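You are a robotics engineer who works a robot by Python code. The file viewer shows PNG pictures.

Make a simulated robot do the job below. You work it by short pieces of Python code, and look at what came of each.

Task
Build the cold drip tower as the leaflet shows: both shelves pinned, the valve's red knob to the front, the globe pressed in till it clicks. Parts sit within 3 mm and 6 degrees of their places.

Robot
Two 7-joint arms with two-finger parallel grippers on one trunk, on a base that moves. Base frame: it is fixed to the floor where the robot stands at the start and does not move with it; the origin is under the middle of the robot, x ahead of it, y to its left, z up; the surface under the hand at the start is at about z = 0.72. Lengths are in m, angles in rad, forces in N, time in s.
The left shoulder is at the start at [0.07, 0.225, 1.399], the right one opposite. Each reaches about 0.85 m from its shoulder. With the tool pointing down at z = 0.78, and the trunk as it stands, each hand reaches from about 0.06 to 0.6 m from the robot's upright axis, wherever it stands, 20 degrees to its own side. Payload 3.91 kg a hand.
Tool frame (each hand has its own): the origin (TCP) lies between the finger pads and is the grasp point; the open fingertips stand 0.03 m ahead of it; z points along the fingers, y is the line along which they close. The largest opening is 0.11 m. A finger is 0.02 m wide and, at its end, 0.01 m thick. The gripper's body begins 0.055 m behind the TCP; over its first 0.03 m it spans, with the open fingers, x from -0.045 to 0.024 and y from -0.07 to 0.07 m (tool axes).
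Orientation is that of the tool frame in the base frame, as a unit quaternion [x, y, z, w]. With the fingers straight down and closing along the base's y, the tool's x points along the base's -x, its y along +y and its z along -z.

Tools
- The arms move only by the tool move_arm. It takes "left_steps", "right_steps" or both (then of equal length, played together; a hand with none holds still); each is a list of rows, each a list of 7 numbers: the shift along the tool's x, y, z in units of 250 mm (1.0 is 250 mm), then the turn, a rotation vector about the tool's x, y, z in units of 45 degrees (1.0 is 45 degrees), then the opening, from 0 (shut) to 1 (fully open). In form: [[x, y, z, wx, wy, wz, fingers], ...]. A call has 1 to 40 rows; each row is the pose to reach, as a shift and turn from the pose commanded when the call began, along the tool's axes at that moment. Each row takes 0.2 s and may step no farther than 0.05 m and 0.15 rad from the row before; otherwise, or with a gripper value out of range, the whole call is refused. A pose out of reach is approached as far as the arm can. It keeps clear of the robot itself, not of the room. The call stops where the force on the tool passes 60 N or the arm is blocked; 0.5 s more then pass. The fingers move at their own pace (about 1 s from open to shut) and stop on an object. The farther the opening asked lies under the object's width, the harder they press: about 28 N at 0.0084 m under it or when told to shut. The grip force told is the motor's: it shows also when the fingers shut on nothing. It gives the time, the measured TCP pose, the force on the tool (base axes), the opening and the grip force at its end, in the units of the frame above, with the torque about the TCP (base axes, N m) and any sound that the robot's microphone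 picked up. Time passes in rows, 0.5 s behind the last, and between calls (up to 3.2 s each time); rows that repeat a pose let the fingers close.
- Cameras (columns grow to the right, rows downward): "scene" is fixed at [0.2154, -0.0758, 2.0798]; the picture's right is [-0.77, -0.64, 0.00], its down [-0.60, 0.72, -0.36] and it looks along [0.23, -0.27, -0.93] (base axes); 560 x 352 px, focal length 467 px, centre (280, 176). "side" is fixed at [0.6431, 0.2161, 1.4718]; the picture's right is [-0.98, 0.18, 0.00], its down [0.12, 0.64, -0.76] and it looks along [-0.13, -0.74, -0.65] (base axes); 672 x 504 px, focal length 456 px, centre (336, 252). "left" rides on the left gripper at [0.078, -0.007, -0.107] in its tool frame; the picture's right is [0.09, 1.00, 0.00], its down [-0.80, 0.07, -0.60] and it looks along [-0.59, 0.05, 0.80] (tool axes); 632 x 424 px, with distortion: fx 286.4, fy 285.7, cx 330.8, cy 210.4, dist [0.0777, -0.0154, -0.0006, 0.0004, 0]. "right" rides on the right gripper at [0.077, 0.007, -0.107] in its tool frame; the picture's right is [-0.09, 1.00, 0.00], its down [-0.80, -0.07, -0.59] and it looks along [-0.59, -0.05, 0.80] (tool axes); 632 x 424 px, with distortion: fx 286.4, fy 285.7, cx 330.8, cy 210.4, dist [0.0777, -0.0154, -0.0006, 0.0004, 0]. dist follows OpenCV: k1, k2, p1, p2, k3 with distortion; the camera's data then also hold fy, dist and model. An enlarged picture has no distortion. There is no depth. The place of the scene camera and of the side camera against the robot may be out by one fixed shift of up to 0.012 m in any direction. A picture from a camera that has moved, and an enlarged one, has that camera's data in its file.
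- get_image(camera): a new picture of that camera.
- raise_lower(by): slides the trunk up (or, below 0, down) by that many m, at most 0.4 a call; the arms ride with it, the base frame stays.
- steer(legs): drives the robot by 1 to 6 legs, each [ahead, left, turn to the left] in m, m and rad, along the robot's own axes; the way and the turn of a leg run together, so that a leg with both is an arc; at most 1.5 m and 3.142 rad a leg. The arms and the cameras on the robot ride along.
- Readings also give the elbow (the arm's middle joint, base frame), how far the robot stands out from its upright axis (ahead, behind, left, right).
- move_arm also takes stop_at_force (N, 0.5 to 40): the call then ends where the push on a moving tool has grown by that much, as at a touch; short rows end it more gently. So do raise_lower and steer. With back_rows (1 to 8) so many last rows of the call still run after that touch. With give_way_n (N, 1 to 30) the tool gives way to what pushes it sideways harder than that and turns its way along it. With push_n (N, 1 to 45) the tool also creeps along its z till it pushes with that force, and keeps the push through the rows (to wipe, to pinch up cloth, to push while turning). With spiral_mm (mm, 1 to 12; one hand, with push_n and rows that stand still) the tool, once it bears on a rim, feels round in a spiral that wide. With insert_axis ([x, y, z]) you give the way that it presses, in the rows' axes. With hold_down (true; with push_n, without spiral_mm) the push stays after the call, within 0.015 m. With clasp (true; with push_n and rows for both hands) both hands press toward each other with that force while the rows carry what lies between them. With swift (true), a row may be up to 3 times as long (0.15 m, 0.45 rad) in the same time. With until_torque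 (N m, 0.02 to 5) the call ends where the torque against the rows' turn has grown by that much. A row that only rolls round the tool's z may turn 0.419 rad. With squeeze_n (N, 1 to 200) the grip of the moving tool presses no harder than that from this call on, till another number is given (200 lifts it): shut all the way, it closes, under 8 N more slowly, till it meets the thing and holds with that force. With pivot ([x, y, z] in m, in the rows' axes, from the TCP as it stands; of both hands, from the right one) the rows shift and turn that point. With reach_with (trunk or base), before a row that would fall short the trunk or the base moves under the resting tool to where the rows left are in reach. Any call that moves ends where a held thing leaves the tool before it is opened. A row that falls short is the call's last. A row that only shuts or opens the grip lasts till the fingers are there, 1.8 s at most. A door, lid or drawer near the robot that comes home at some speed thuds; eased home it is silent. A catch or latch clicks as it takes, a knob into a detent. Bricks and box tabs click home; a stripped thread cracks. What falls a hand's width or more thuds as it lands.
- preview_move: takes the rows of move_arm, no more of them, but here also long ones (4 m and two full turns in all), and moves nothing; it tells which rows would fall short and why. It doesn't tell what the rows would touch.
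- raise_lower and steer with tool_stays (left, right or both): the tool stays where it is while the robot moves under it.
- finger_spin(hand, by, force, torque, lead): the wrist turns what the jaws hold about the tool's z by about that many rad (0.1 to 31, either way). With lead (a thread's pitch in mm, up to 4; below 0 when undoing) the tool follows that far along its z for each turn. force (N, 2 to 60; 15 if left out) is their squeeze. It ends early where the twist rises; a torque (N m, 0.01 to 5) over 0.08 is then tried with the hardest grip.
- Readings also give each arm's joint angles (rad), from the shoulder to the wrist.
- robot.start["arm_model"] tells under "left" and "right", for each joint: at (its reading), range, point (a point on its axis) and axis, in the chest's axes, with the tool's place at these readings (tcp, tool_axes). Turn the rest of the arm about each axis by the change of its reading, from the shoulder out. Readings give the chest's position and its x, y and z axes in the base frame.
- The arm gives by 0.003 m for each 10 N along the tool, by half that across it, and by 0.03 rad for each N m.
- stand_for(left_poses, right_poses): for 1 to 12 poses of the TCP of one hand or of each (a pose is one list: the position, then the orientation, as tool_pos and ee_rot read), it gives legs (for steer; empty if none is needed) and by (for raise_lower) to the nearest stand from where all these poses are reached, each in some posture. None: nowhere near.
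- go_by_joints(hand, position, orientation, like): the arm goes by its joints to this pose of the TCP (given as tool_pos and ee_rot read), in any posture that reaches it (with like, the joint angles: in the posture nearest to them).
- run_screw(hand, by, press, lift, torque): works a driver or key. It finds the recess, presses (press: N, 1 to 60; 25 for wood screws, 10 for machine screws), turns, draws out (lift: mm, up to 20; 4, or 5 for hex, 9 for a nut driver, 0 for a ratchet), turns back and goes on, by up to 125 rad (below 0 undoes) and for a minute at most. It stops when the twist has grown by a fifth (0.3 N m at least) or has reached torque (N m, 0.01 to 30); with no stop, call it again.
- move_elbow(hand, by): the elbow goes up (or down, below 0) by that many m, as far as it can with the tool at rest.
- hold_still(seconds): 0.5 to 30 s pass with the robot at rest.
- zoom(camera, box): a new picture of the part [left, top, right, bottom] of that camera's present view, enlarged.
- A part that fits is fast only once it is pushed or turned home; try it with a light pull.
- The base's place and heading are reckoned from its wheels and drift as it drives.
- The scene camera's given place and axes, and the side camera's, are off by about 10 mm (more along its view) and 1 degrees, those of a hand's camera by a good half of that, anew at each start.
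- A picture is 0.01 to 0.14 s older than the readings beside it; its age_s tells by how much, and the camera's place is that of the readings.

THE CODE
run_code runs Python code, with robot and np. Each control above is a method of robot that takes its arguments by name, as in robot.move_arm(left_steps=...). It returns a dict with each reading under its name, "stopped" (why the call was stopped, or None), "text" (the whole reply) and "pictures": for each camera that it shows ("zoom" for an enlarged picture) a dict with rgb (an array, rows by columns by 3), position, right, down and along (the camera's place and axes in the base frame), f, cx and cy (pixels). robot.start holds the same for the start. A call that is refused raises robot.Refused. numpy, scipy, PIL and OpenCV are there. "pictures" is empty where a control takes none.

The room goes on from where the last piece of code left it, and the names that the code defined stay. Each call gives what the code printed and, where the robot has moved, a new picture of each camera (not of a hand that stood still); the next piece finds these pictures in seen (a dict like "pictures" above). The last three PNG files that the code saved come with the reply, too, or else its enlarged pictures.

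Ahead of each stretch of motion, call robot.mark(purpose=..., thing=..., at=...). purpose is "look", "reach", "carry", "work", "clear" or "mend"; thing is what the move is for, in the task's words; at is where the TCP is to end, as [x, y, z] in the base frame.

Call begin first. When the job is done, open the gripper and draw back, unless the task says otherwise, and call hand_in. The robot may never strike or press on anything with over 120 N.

Request:
begin()

```text
The code runs in /workdir/runs/start0.
time_s: 0.0
left_tool_pos: [0.3734, -0.0459, 1.0471]
left_ee_rot: [0.0, 1.0, 0.001, -0.001]
left_contact_force: [0.6, 0.4, -0.6]
left_torque: [-0.01, -0.01, 0.01]
left_opening: 0.11
left_grip_force: 0.1
left_joint angles: [0.138, -0.091, -0.752, 1.84, 0.066, -2.0, 0.696]
left_elbow: [0.127, 0.1825, 1.105]
right_tool_pos: [0.3218, -0.3987, 1.1534]
right_ee_rot: [0.0, 1.0, 0.001, -0.001]
right_contact_force: [-0.3, 0.5, -1.3]
right_torque: [0.01, -0.02, -0.01]
right_opening: 0.11
right_grip_force: 0.1
right_joint angles: [0.096, 2.103, -0.333, 2.269, -1.061, 0.267, 2.224]
right_elbow: [0.076, -0.4856, 1.5475]
trunk travel left (down, up): [-0.894, 0.046]
robot x, y, heading: [0.0011, -0.0003, 0.004]
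stands out: [0.425, 0.265, 0.284, 0.569]
chest position: [0.0045, -0.0038, 1.3987]
chest axes: [[1.0, 0.0, -0.0025], [0.0, 1.0, 0.0021], [0.0025, -0.0021, 1.0]]
at 0 s; pictures: scene, right, left, side
```

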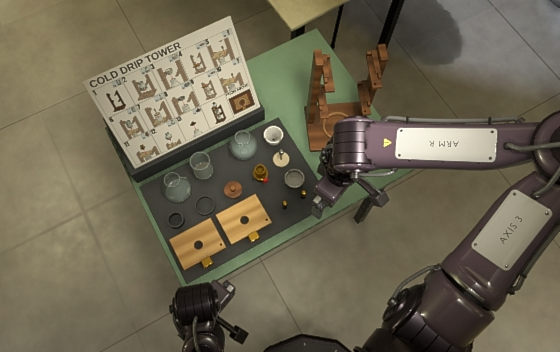

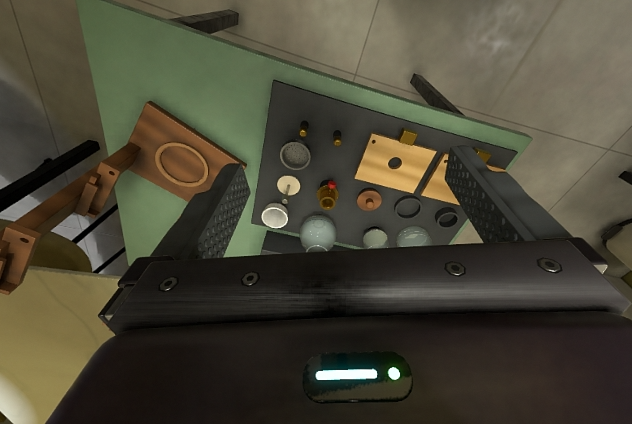

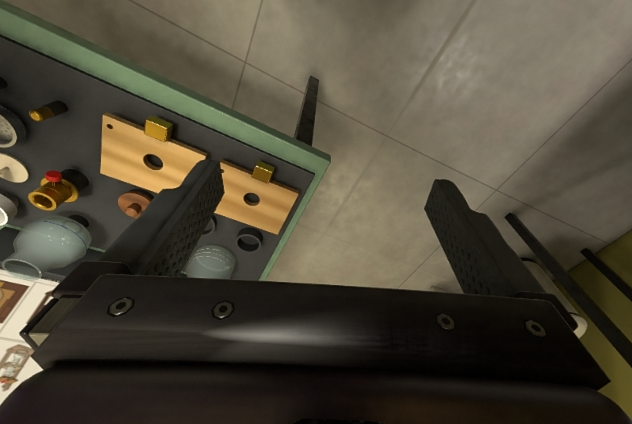

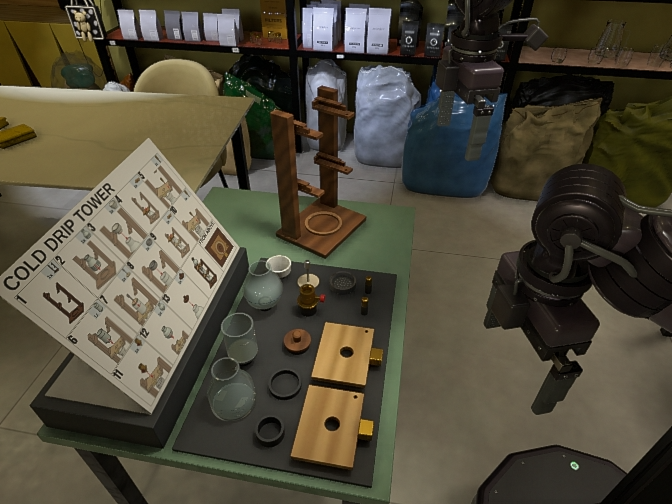

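```python
from PIL import Image
import cv2
print(robot.start.keys())
def save(p,name,scale=1):
    im=Image.fromarray(p['rgb'].astype('uint8'))
    if scale!=1: im=im.resize((int(im.width*scale),int(im.height*scale)),Image.LANCZOS)
    im.save(name)
z=robot.zoom(camera='scene',box=[80,10,270,180])
print(z['text'])
p=z['pictures']['zoom']; print({k:v for k,v in p.items() if k!='rgb'}, p['rgb'].shape)
save(p,'a.png')
```

```text
dict_keys(['stopped', 'text', 'time_s', 'left_tool_pos', 'left_ee_rot', 'left_contact_force', 'left_torque', 'left_opening', 'left_grip_force', 'left_joint angles', 'left_elbow', 'right_tool_pos', 'right_ee_rot', 'right_contact_force', 'right_torque', 'right_opening', 'right_grip_force', 'right_joint angles', 'right_elbow', 'trunk travel left (down, up)', 'robot x, y, heading', 'stands out', 'chest position', 'chest axes', 'pictures', 'arm_model'])
2.07 times; it has an f, cx and cy of its own
{'position': array([ 0.2154, -0.0758,  2.0798]), 'right': array([-0.767 , -0.6416,  0.    ]), 'down': array([-0.5992,  0.7162, -0.3578]), 'along': array([ 0.2296, -0.2744, -0.9338]), 'f': 967.8, 'cx': 497.4, 'cy': 343.7, 'age_s': 0.039} (352, 560, 3)
at 0 s; pictures: a.png
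```

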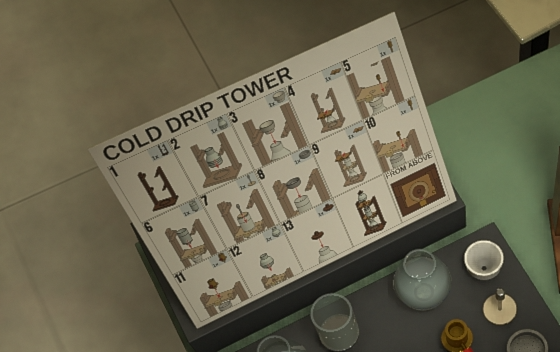

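```python
def zoomp(cam,box):
    z=robot.zoom(camera=cam,box=[int(round(b)) for b in box]); return z['pictures']['zoom']
def proj(p,X):
    X=np.asarray(X,float)-p['position']
    d=X@p['along']
    x=(X@p['right'])/d; y=(X@p['down'])/d
    if 'dist' in p and p['dist'] is not None:
        k1,k2,p1,p2,k3=p['dist']; r2=x*x+y*y
        rad=1+k1*r2+k2*r2*r2+k3*r2**3
        x,y=x*rad+2*p1*x*y+p2*(r2+2*x*x), y*rad+p1*(r2+2*y*y)+2*p2*x*y
    return np.stack([p['cx']+p['f']*x,p['cy']+p.get('fy',p['f'])*y],-1)
def ray(p,uv):
    u,v=uv
    if 'dist' in p and p['dist'] is not None:
        K=np.array([[p['f'],0,p['cx']],[0,p.get('fy',p['f']),p['cy']],[0,0,1]])
        x,y=cv2.undistortPoints(np.array([[[u,v]]],float),K,np.array(p['dist'],float))[0,0]
    else:
        x=(u-p['cx'])/p['f']; y=(v-p['cy'])/p.get('fy',p['f'])
    d=p['along']+x*p['right']+y*p['down']
    return np.array(p['position']),d/np.linalg.norm(d)
def onz(p,uv,z):
    o,d=ray(p,uv); return o+d*(z-o[2])/d[2]
def tri(*obs):
    A=np.zeros((3,3));b=np.zeros(3); rs=[]
    for p,uv in obs:
        o,d=ray(p,uv); M=np.eye(3)-np.outer(d,d); A+=M;b+=M@o; rs.append((o,d))
    X=np.linalg.solve(A,b)
    return X,[float(np.linalg.norm(np.cross(X-o,d))) for o,d in rs]
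S0=robot.start['pictures']
print({k:v for k,v in S0['left'].items() if k!='rgb'})
def mosaic(cam,box,tw,th,scale):
    # returns pinhole picture with scale relative to orig
    base=S0[cam]
    l,t,r,b=box
    W=int((r-l)*scale);H=int((b-t)*scale)
    acc=np.zeros((H,W,3));wt=np.zeros((H,W))
    out=dict(base); out['f']=base['f']*scale; out['cx']=(base['cx']-l)*scale; out['cy']=(base['cy']-t)*scale
    hh,ww=base['rgb'].shape[:2]
    xs=np.linspace(l,r-tw,int(np.ceil((r-l-tw)/(tw*0.9)))+1); ys=np.linspace(t,b-th,int(np.ceil((b-t-th)/(th*0.9)))+1)
    for x in xs:
        for y in ys:
            p=zoomp(cam,[x,y,x+tw,y+th])
            s=out['f']/p['f']
            M=np.array([[s,0,out['cx']-s*p['cx']+(s-1)*0.5],[0,s,out['cy']-s*p['cy']+(s-1)*0.5]])
            im=cv2.warpAffine(p['rgb'].astype(np.float32),M,(W,H),flags=cv2.INTER_CUBIC)
            m=np.zeros(p['rgb'].shape[:2],np.float32); m[2:-2,2:-2]=1
            m=cv2.warpAffine(m,M,(W,H),flags=cv2.INTER_NEAREST)
            acc+=im*m[...,None];wt+=m
    out['rgb']=np.clip(acc/np.maximum(wt,1e-6)[...,None],0,255).astype('uint8')
    return out
ms=mosaic('scene',[76,8,272,182],93,58,6)
save(ms,'a.png')
```

```text
{'position': array([ 0.2964, -0.0551,  1.1551]), 'right': array([-0.0889,  0.996 , -0.001 ]), 'down': array([0.8011, 0.0721, 0.5941]), 'along': array([ 0.5919,  0.0521, -0.8044]), 'f': 286.4, 'cx': 330.8, 'cy': 210.4, 'fy': 285.7, 'dist': array([ 0.0777, -0.0154, -0.0006,  0.0004,  0.    ]), 'model': 'radial', 'age_s': 0.037}
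at 0 s; pictures: a.png
```

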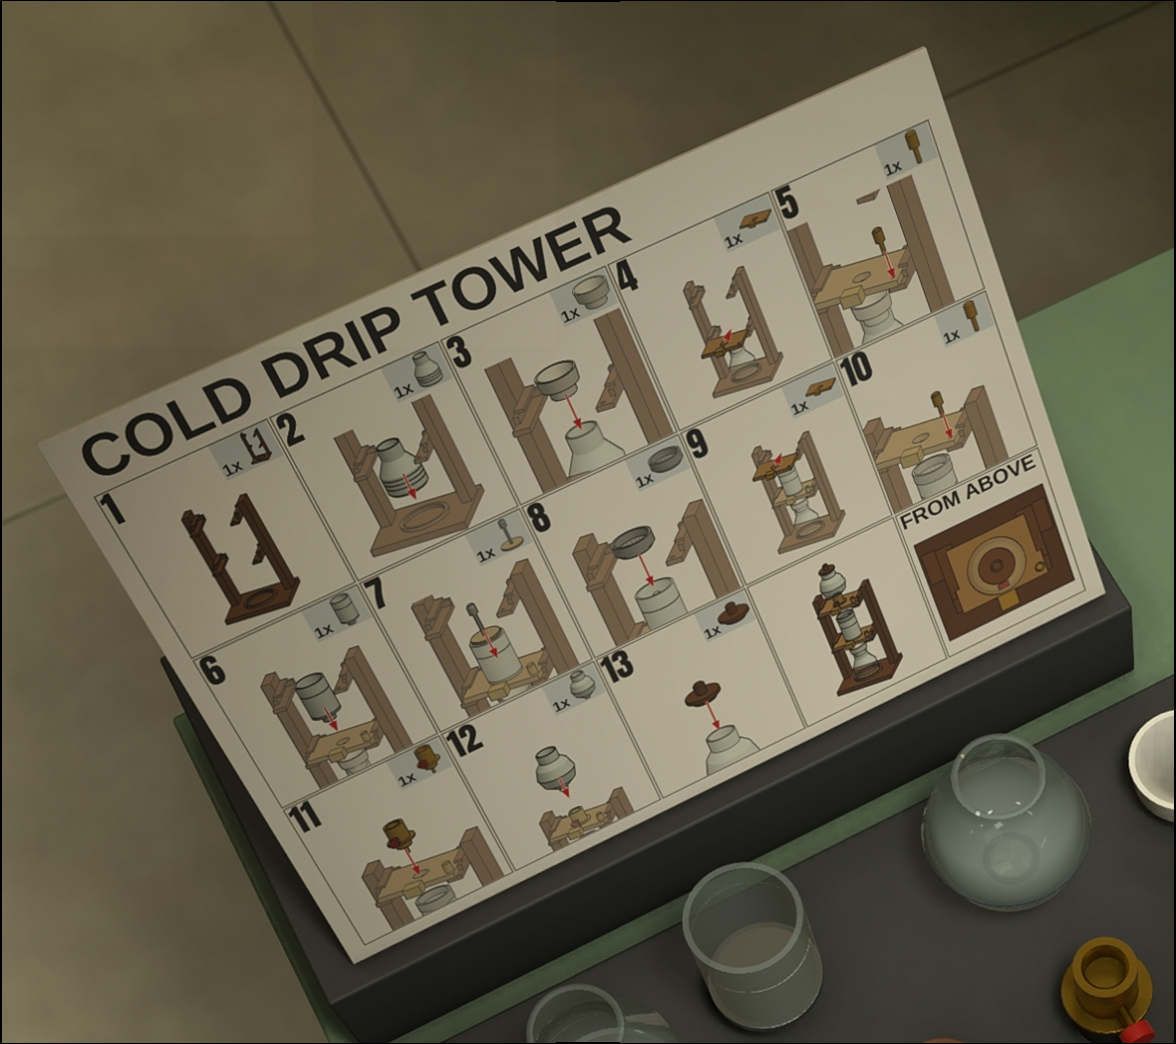

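```python
src=np.float32([[40,440],[925,47],[1105,594],[354,963]])
dst=np.float32([[0,0],[2400,0],[2400,1700],[0,1700]])
H=cv2.getPerspectiveTransform(src,dst)
r=cv2.warpPerspective(ms['rgb'],H,(2400,1700),flags=cv2.INTER_CUBIC)
r=np.clip(r*1.4,0,255).astype('uint8')
Image.fromarray(r[200:1250,:1450]).save('a.png')
Image.fromarray(r[200:1250,950:]).save('b.png')
Image.fromarray(r[1150:,:]).resize((1800,412)).save('c.png')
```

```text
at 0 s; pictures: a.png, b.png, c.png
```

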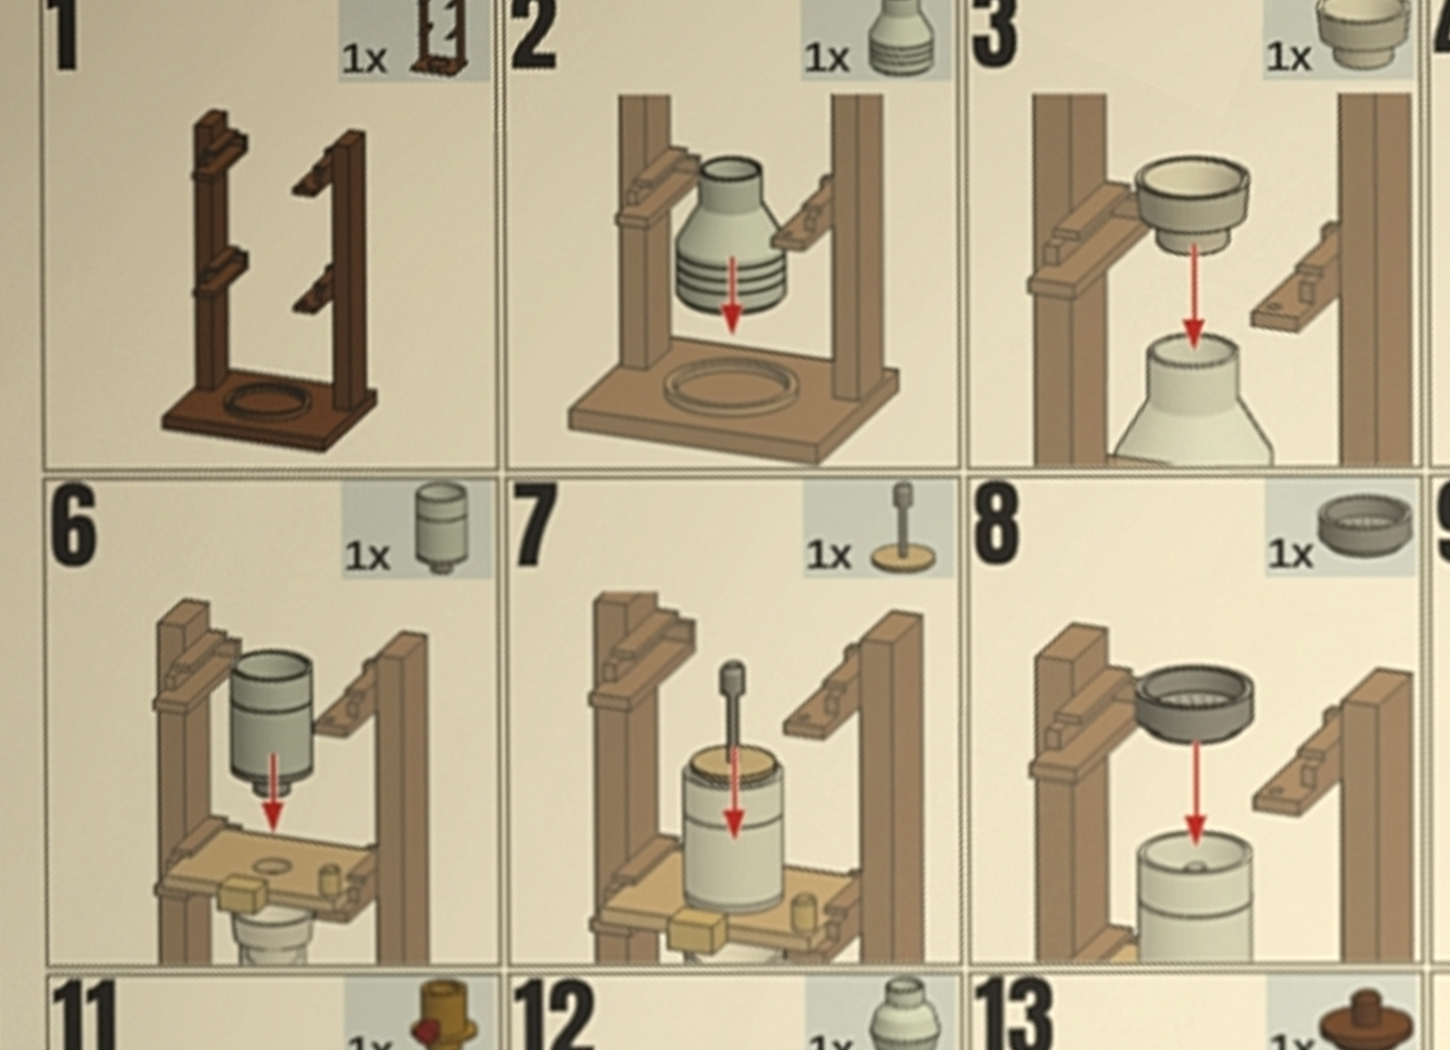

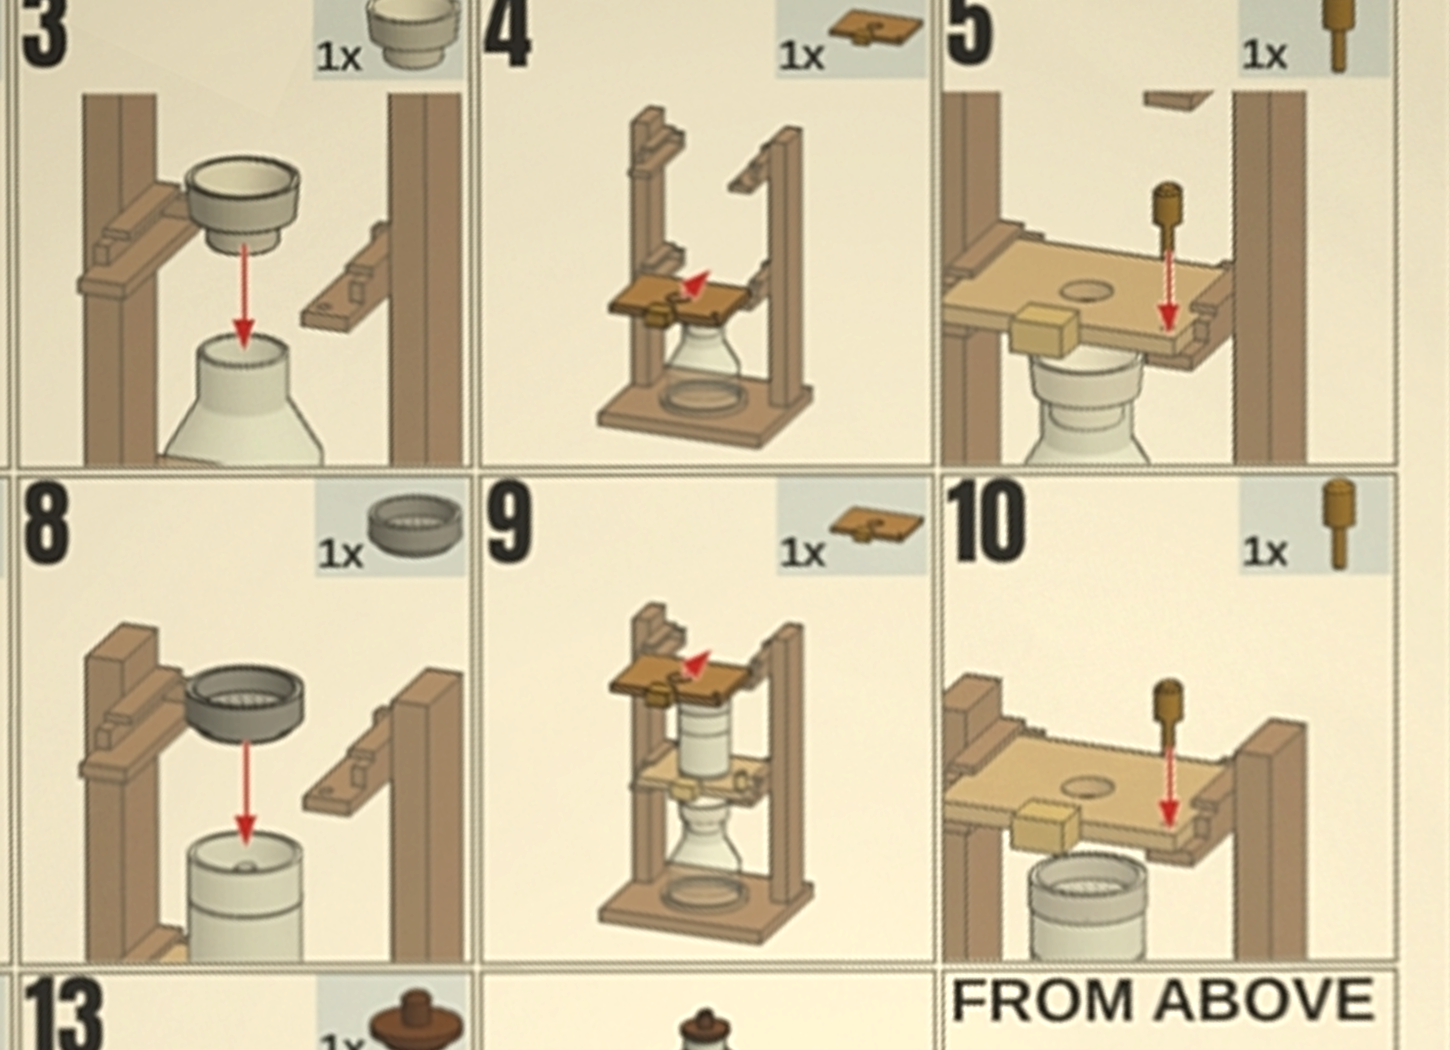

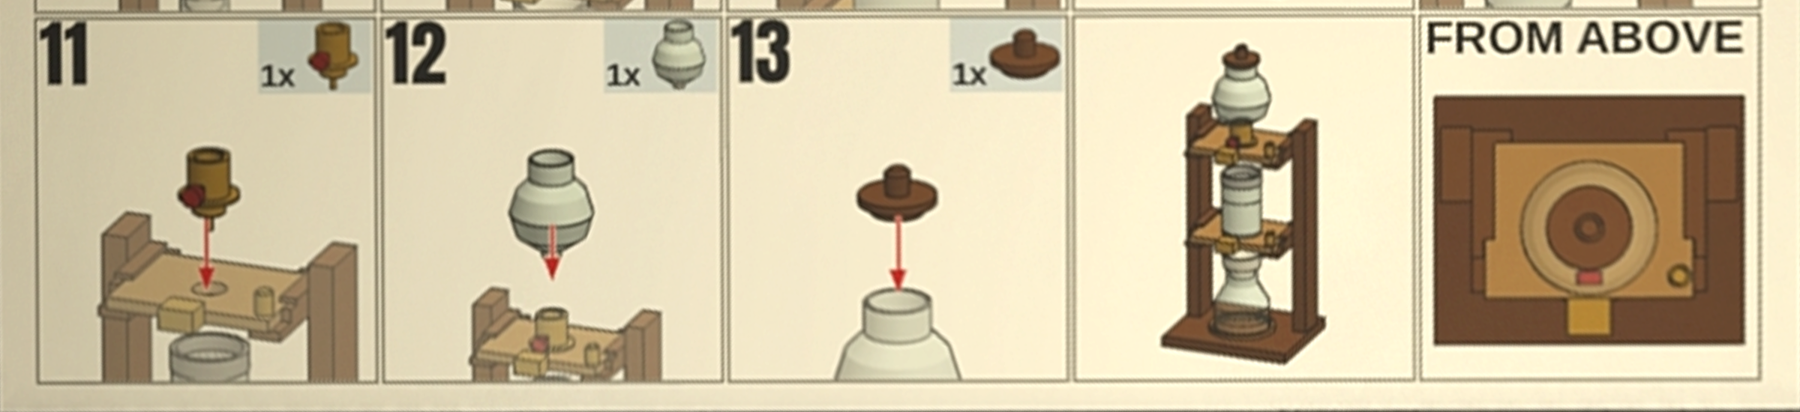

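```python
md=mosaic('side',[195,240,400,490],112,84,6)
save(md,'a.png')
mt=mosaic('side',[260,80,385,265],112,84,6)
save(mt,'b.png')
ml=mosaic('side',[0,130,250,420],112,84,6)
save(ml,'c.png')
```

```text
at 0 s; pictures: a.png, b.png, c.png
```

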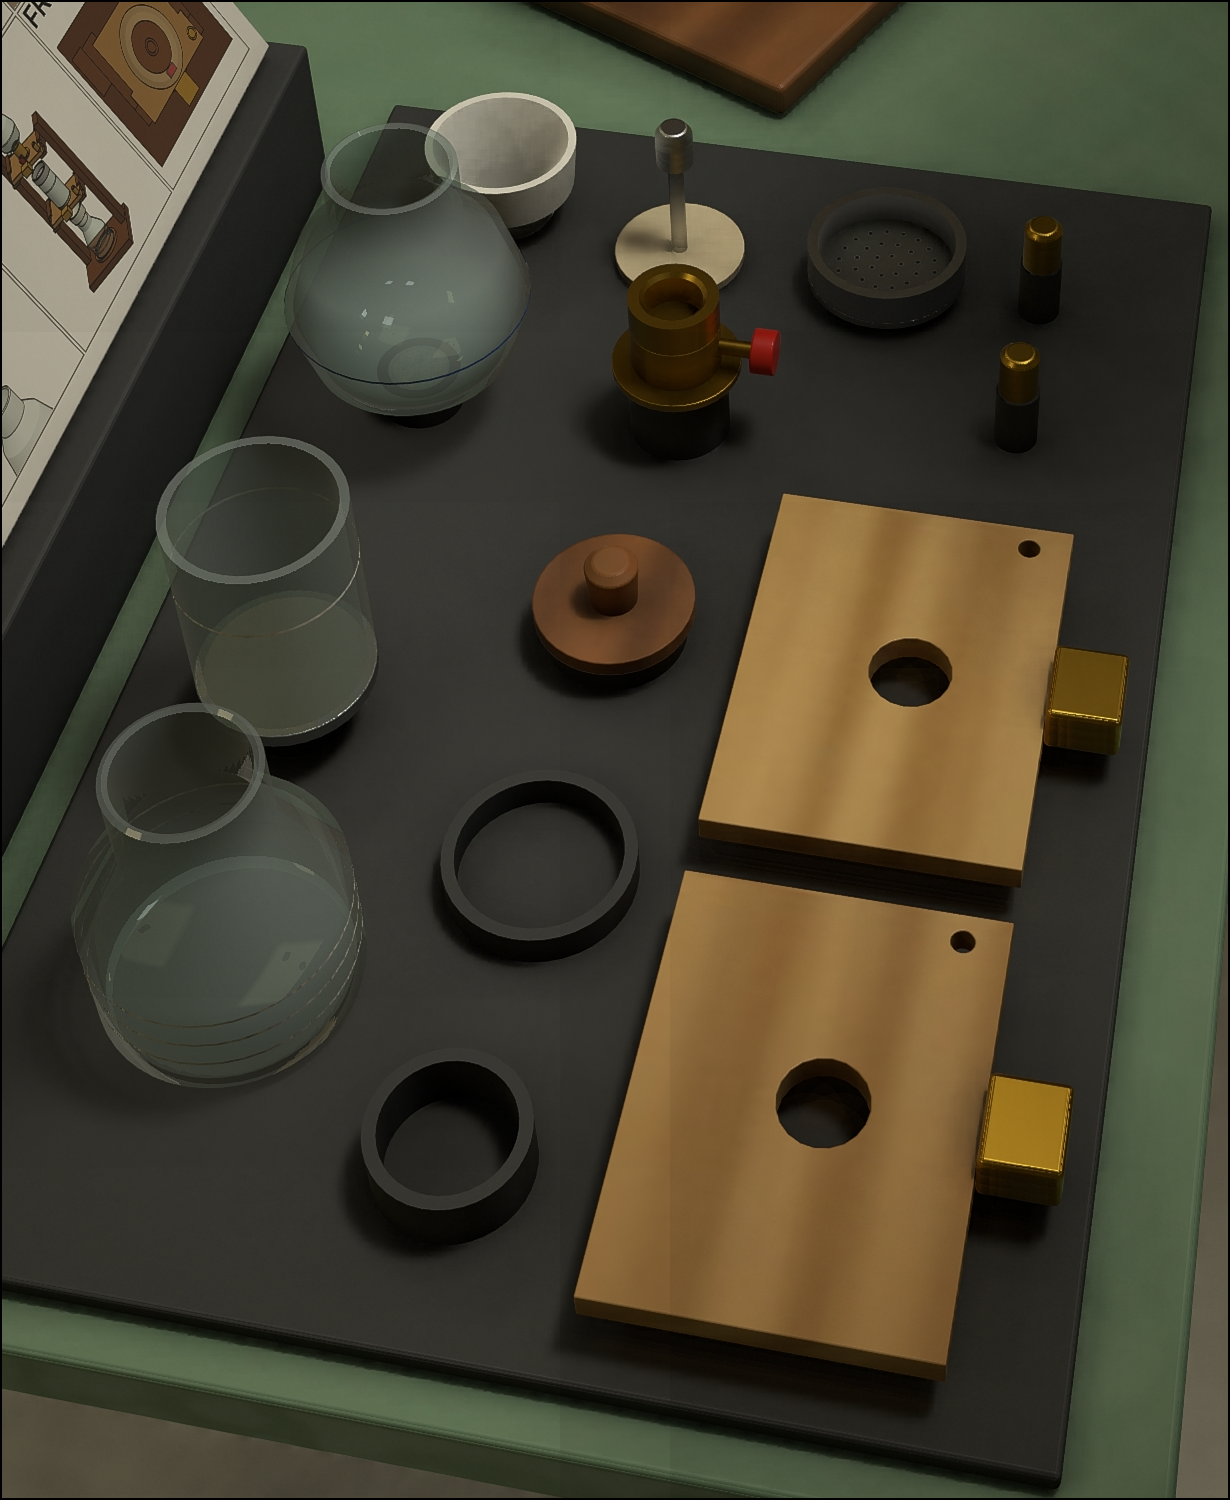

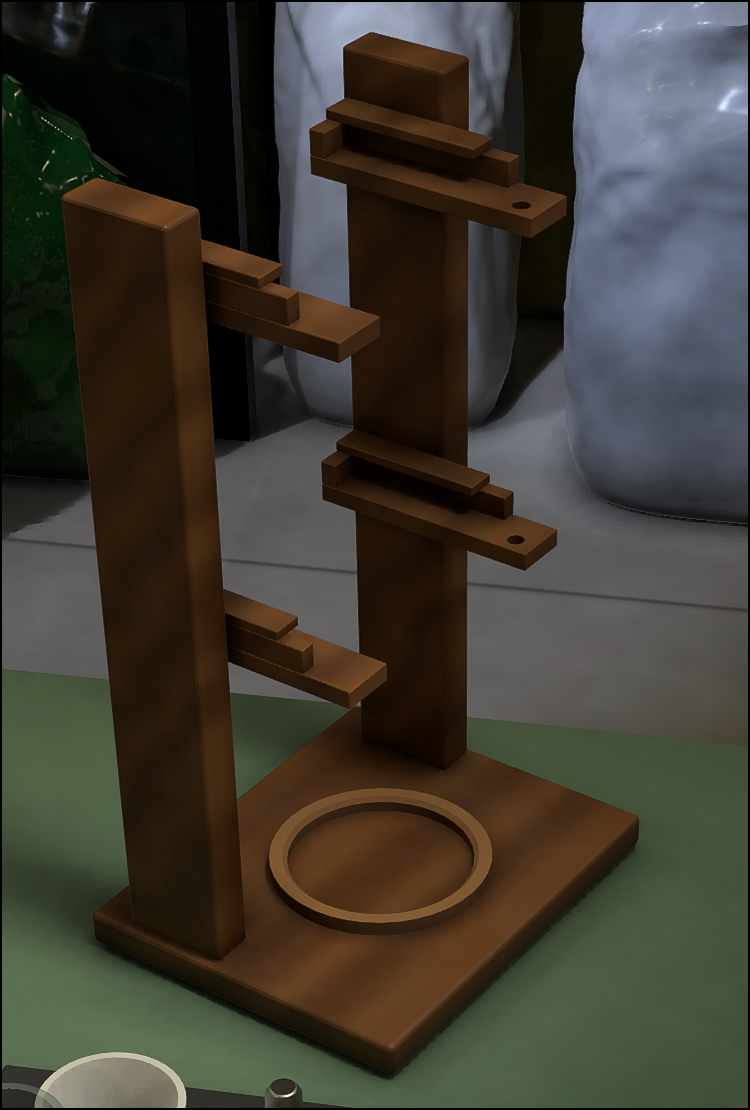

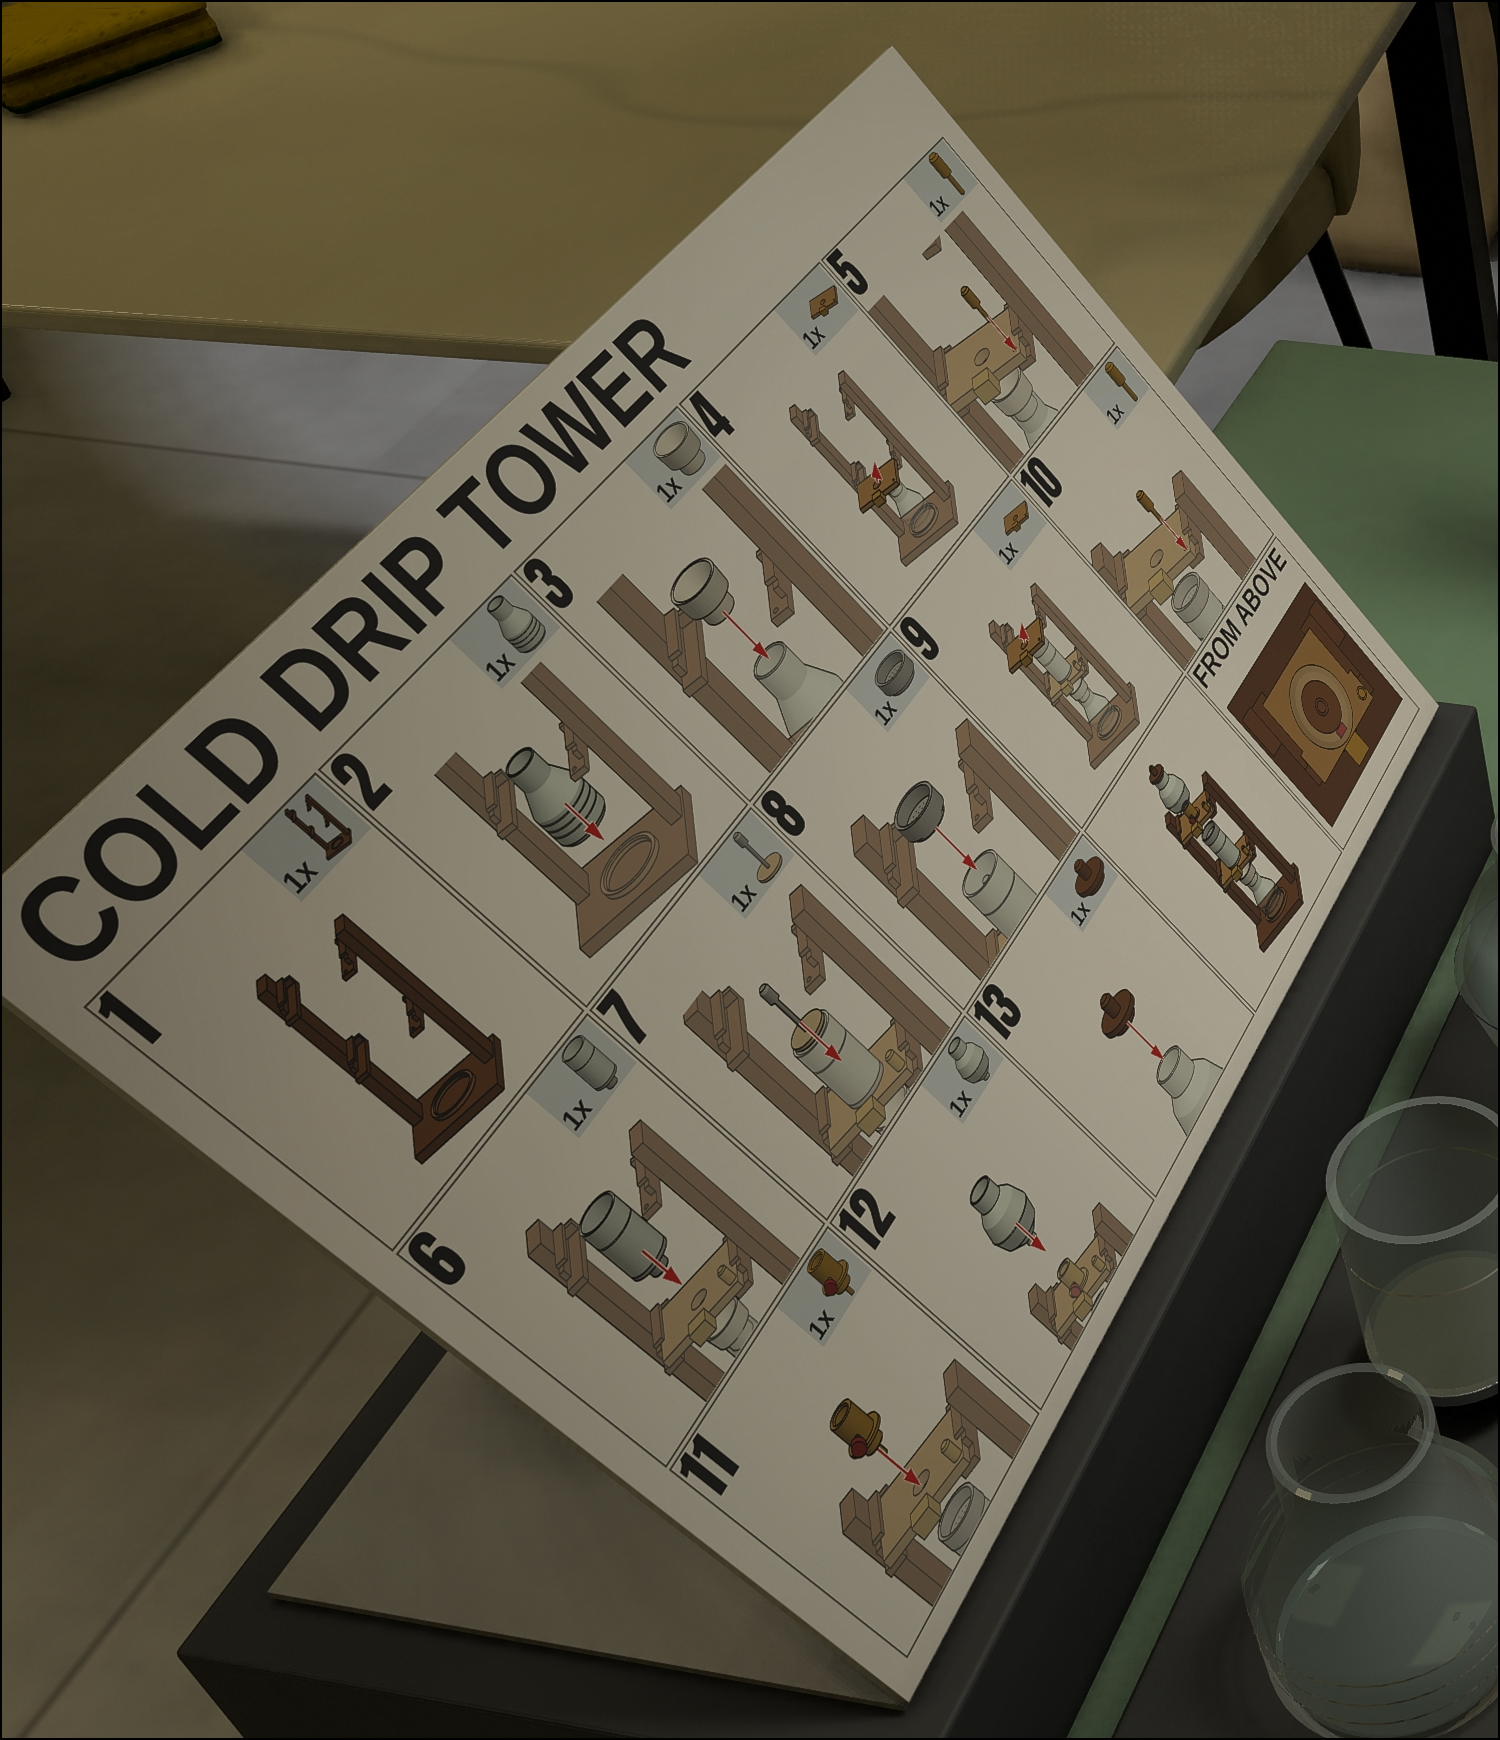

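```python
msp=mosaic('scene',[130,105,330,290],93,58,6)
save(msp,'a.png')
mst=mosaic('scene',[295,35,400,160],93,58,6)
save(mst,'b.png')
p=zoomp('right',[250,100,400,260]); print({k:v for k,v in p.items() if k!='rgb'},p['rgb'].shape)
save(p,'c.png')
print(robot.start['arm_model'])
```

```text
{'position': array([ 0.2432, -0.3915,  1.2594]), 'right': array([0.0883, 0.9961, 0.0015]), 'down': array([ 0.8018, -0.072 ,  0.5932]), 'along': array([ 0.591 , -0.0511, -0.805 ]), 'f': 758.9, 'cx': 331.1, 'cy': 289.8, 'age_s': 0.046} (421, 632, 3)
{'left': {'at': [0.13718, -0.09058, -0.75294, 1.83993, 0.06702, -2.00085, 0.69621], 'range': [[-1.15192, 2.96706], [-0.40143, 2.56563], [-2.56563, 2.56563], [0.03491, 2.51327], [-1.46608, 1.46608], [-2.00713, 2.00713], [-3.00197, 3.00197]], 'point': [[0.0665, 0.158, 0.0], [0.0665, 0.228, -0.0001], [0.079, 0.2196, -0.0889], [0.1224, 0.1866, -0.2926], [0.3145, 0.0012, -0.1909], [0.3667, -0.0425, -0.1592], [0.3669, -0.0426, -0.2142]], 'axis': [[0.0, -1.0, 0.0021], [0.9903, 0.0003, 0.1393], [-0.1387, 0.0926, 0.986], [-0.6864, -0.7267, -0.0283], [-0.3236, 0.2703, 0.9068], [-0.6413, -0.7673, -0.0001], [-0.0041, 0.0033, 1.0]], 'slides': [False, False, False, False, False, False, False], 'tcp': [0.3674, -0.0431, -0.3492], 'tool_axes': [[-1.0, 0.0, -0.0041], [0.0, 1.0, -0.0033], [0.0041, -0.0033, -1.0]]}, 'right': {'at': [0.09599, 2.10242, -0.33249, 2.26963, -1.06168, 0.26634, 2.2239], 'range': [[-1.15192, 2.96706], [-0.40143, 2.56563], [-2.56563, 2.56563], [0.03491, 2.51327], [-1.46608, 1.46608], [-2.00713, 2.00713], [-3.00197, 3.00197]], 'point': [[0.0665, -0.152, 0.0007], [0.0665, -0.222, 0.0008], [0.062, -0.2995, 0.0464], [0.0709, -0.4836, 0.149], [0.303, -0.3773, 0.0208], [0.3153, -0.3932, -0.0515], [0.3155, -0.3933, -0.1065]], 'axis': [[0.0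, -1.0, 0.0021], [-0.9951, -0.0002, -0.0984], [-0.0499, -0.8609, 0.5063], [0.2447, 0.481, 0.8419], [0.5848, -0.7658, 0.2675], [0.7946, 0.6072, 0.0011], [0.0036, -0.0029, -1.0]], 'slides': [False, False, False, False, False, False, False], 'tcp': [0.3159, -0.3937, -0.2415], 'tool_axes': [[-1.0, 0.0005, -0.0036], [0.0005, 1.0, -0.0029], [0.0036, -0.0029, -1.0]]}}
at 0 s; pictures: a.png, b.png, c.png
```

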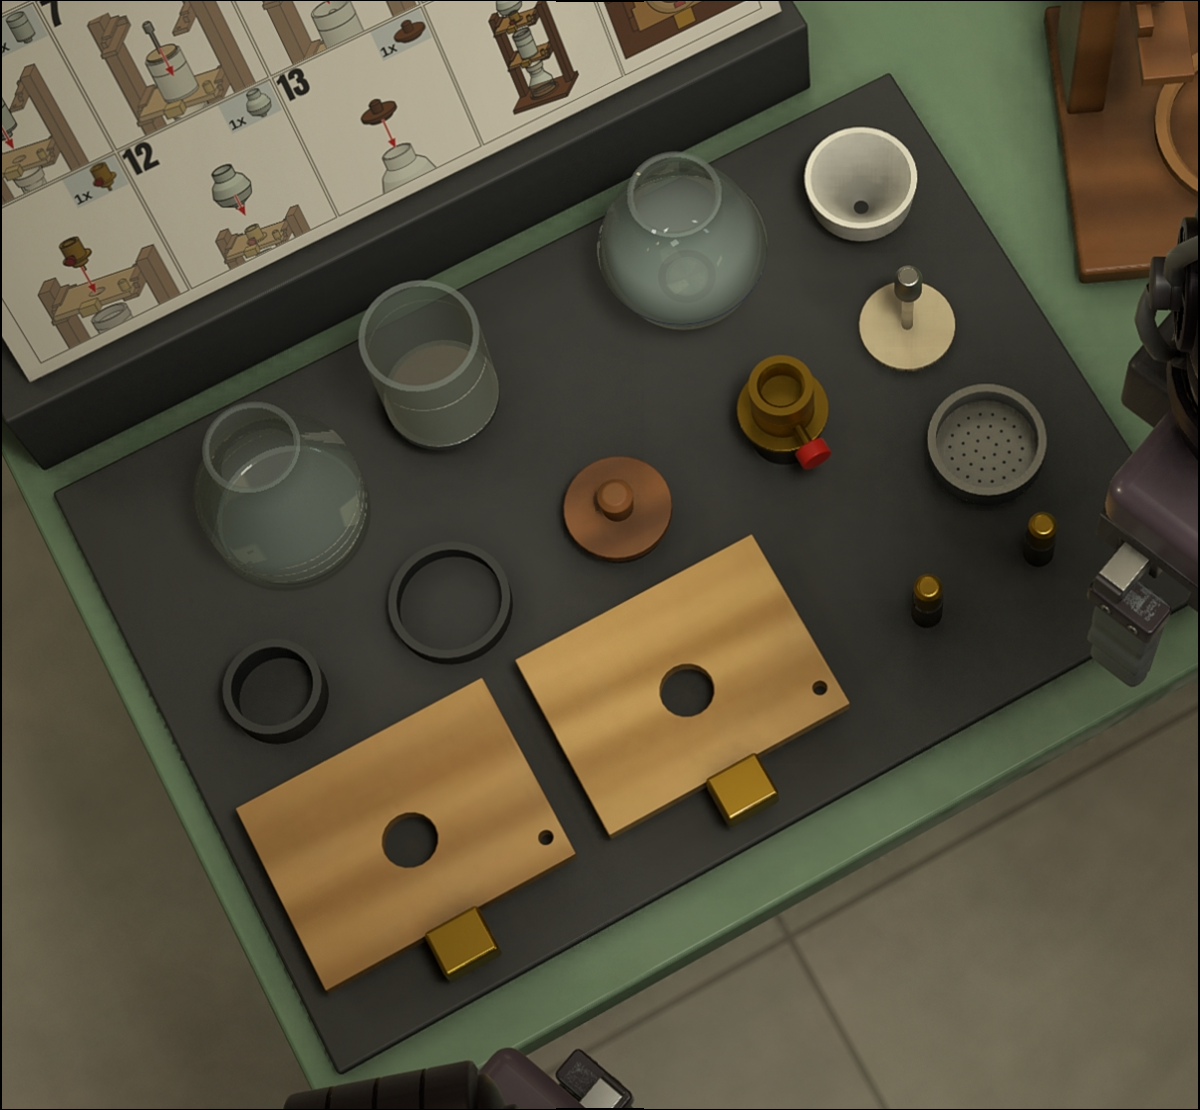

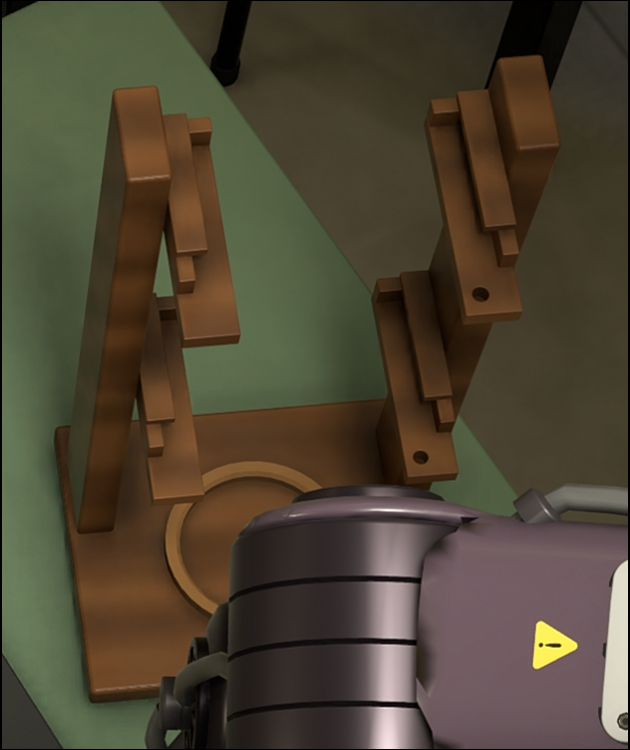

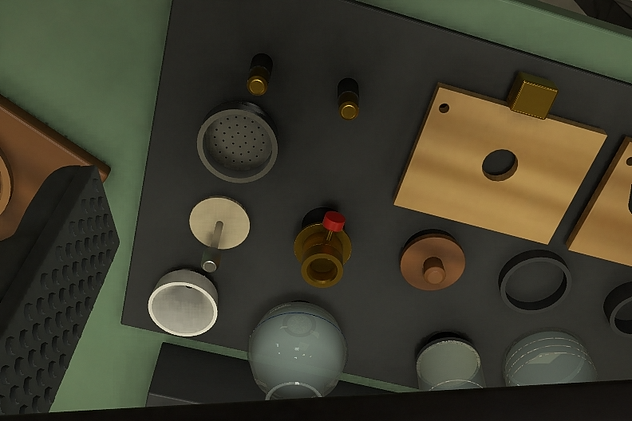

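```python
def mos(cam,box,scale=6,zs=None):
    hh,ww=S0[cam]['rgb'].shape[:2]
    zs=zs or min(scale,6)
    tw=int(ww/zs); th=int(hh/zs)
    l,t,r,b=box
    tw=min(tw,r-l); th=min(th,b-t)
    xs=np.linspace(l,r-tw,int(np.ceil((r-l-tw)/(tw*0.8)))+1); ys=np.linspace(t,b-th,int(np.ceil((b-t-th)/(th*0.8)))+1)
    ps=[zoomp(cam,[x,y,x+tw,y+th]) for x in xs for y in ys]
    base=S0[cam]
    bp=dict(position=np.zeros(3),right=np.array([1.,0,0]),down=np.array([0,1.,0]),along=np.array([0,0,1.]),f=base['f'],cx=base['cx'],cy=base['cy'])
    if 'dist' in base: bp['dist']=base['dist']; bp['fy']=base['fy']
    cs=[ray(bp,c)[1] for c in [(l,t),(r,t),(l,b),(r,b)]]; cs=np.array([c[:2]/c[2] for c in cs])
    f=base['f']*scale
    x0,y0=np.round(cs.min(0)*f); x1,y1=np.round(cs.max(0)*f)
    W=int(x1-x0);H=int(y1-y0)
    out={k:ps[0][k] for k in ['position','right','down','along']}; out.update(f=f,cx=-x0,cy=-y0,cam=cam)
    acc=np.zeros((H,W,3),np.float32);wt=np.zeros((H,W),np.float32)
    for p in ps:
        s=f/p['f']
        M=np.array([[s,0,out['cx']-s*p['cx']+(s-1)*0.5],[0,s,out['cy']-s*p['cy']+(s-1)*0.5]])
        im=cv2.warpAffine(p['rgb'].astype(np.float32),M,(W,H),flags=cv2.INTER_CUBIC)
        m=np.zeros(p['rgb'].shape[:2],np.float32); m[2:-2,2:-2]=1
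        m=cv2.warpAffine(m,M,(W,H),flags=cv2.INTER_NEAREST)
        acc+=im*m[...,None];wt+=m
    out['rgb']=np.clip(acc/np.maximum(wt,1e-6)[...,None],0,255).astype('uint8')
    return out
mr1=mos('right',[245,70,525,260],5); save(mr1,'a.png')
mr2=mos('right',[0,90,255,300],5); save(mr2,'b.png')
ml1=mos('left',[0,60,330,290],4); save(ml1,'c.png')
```

```text
at 0 s; pictures: a.png, b.png, c.png
```

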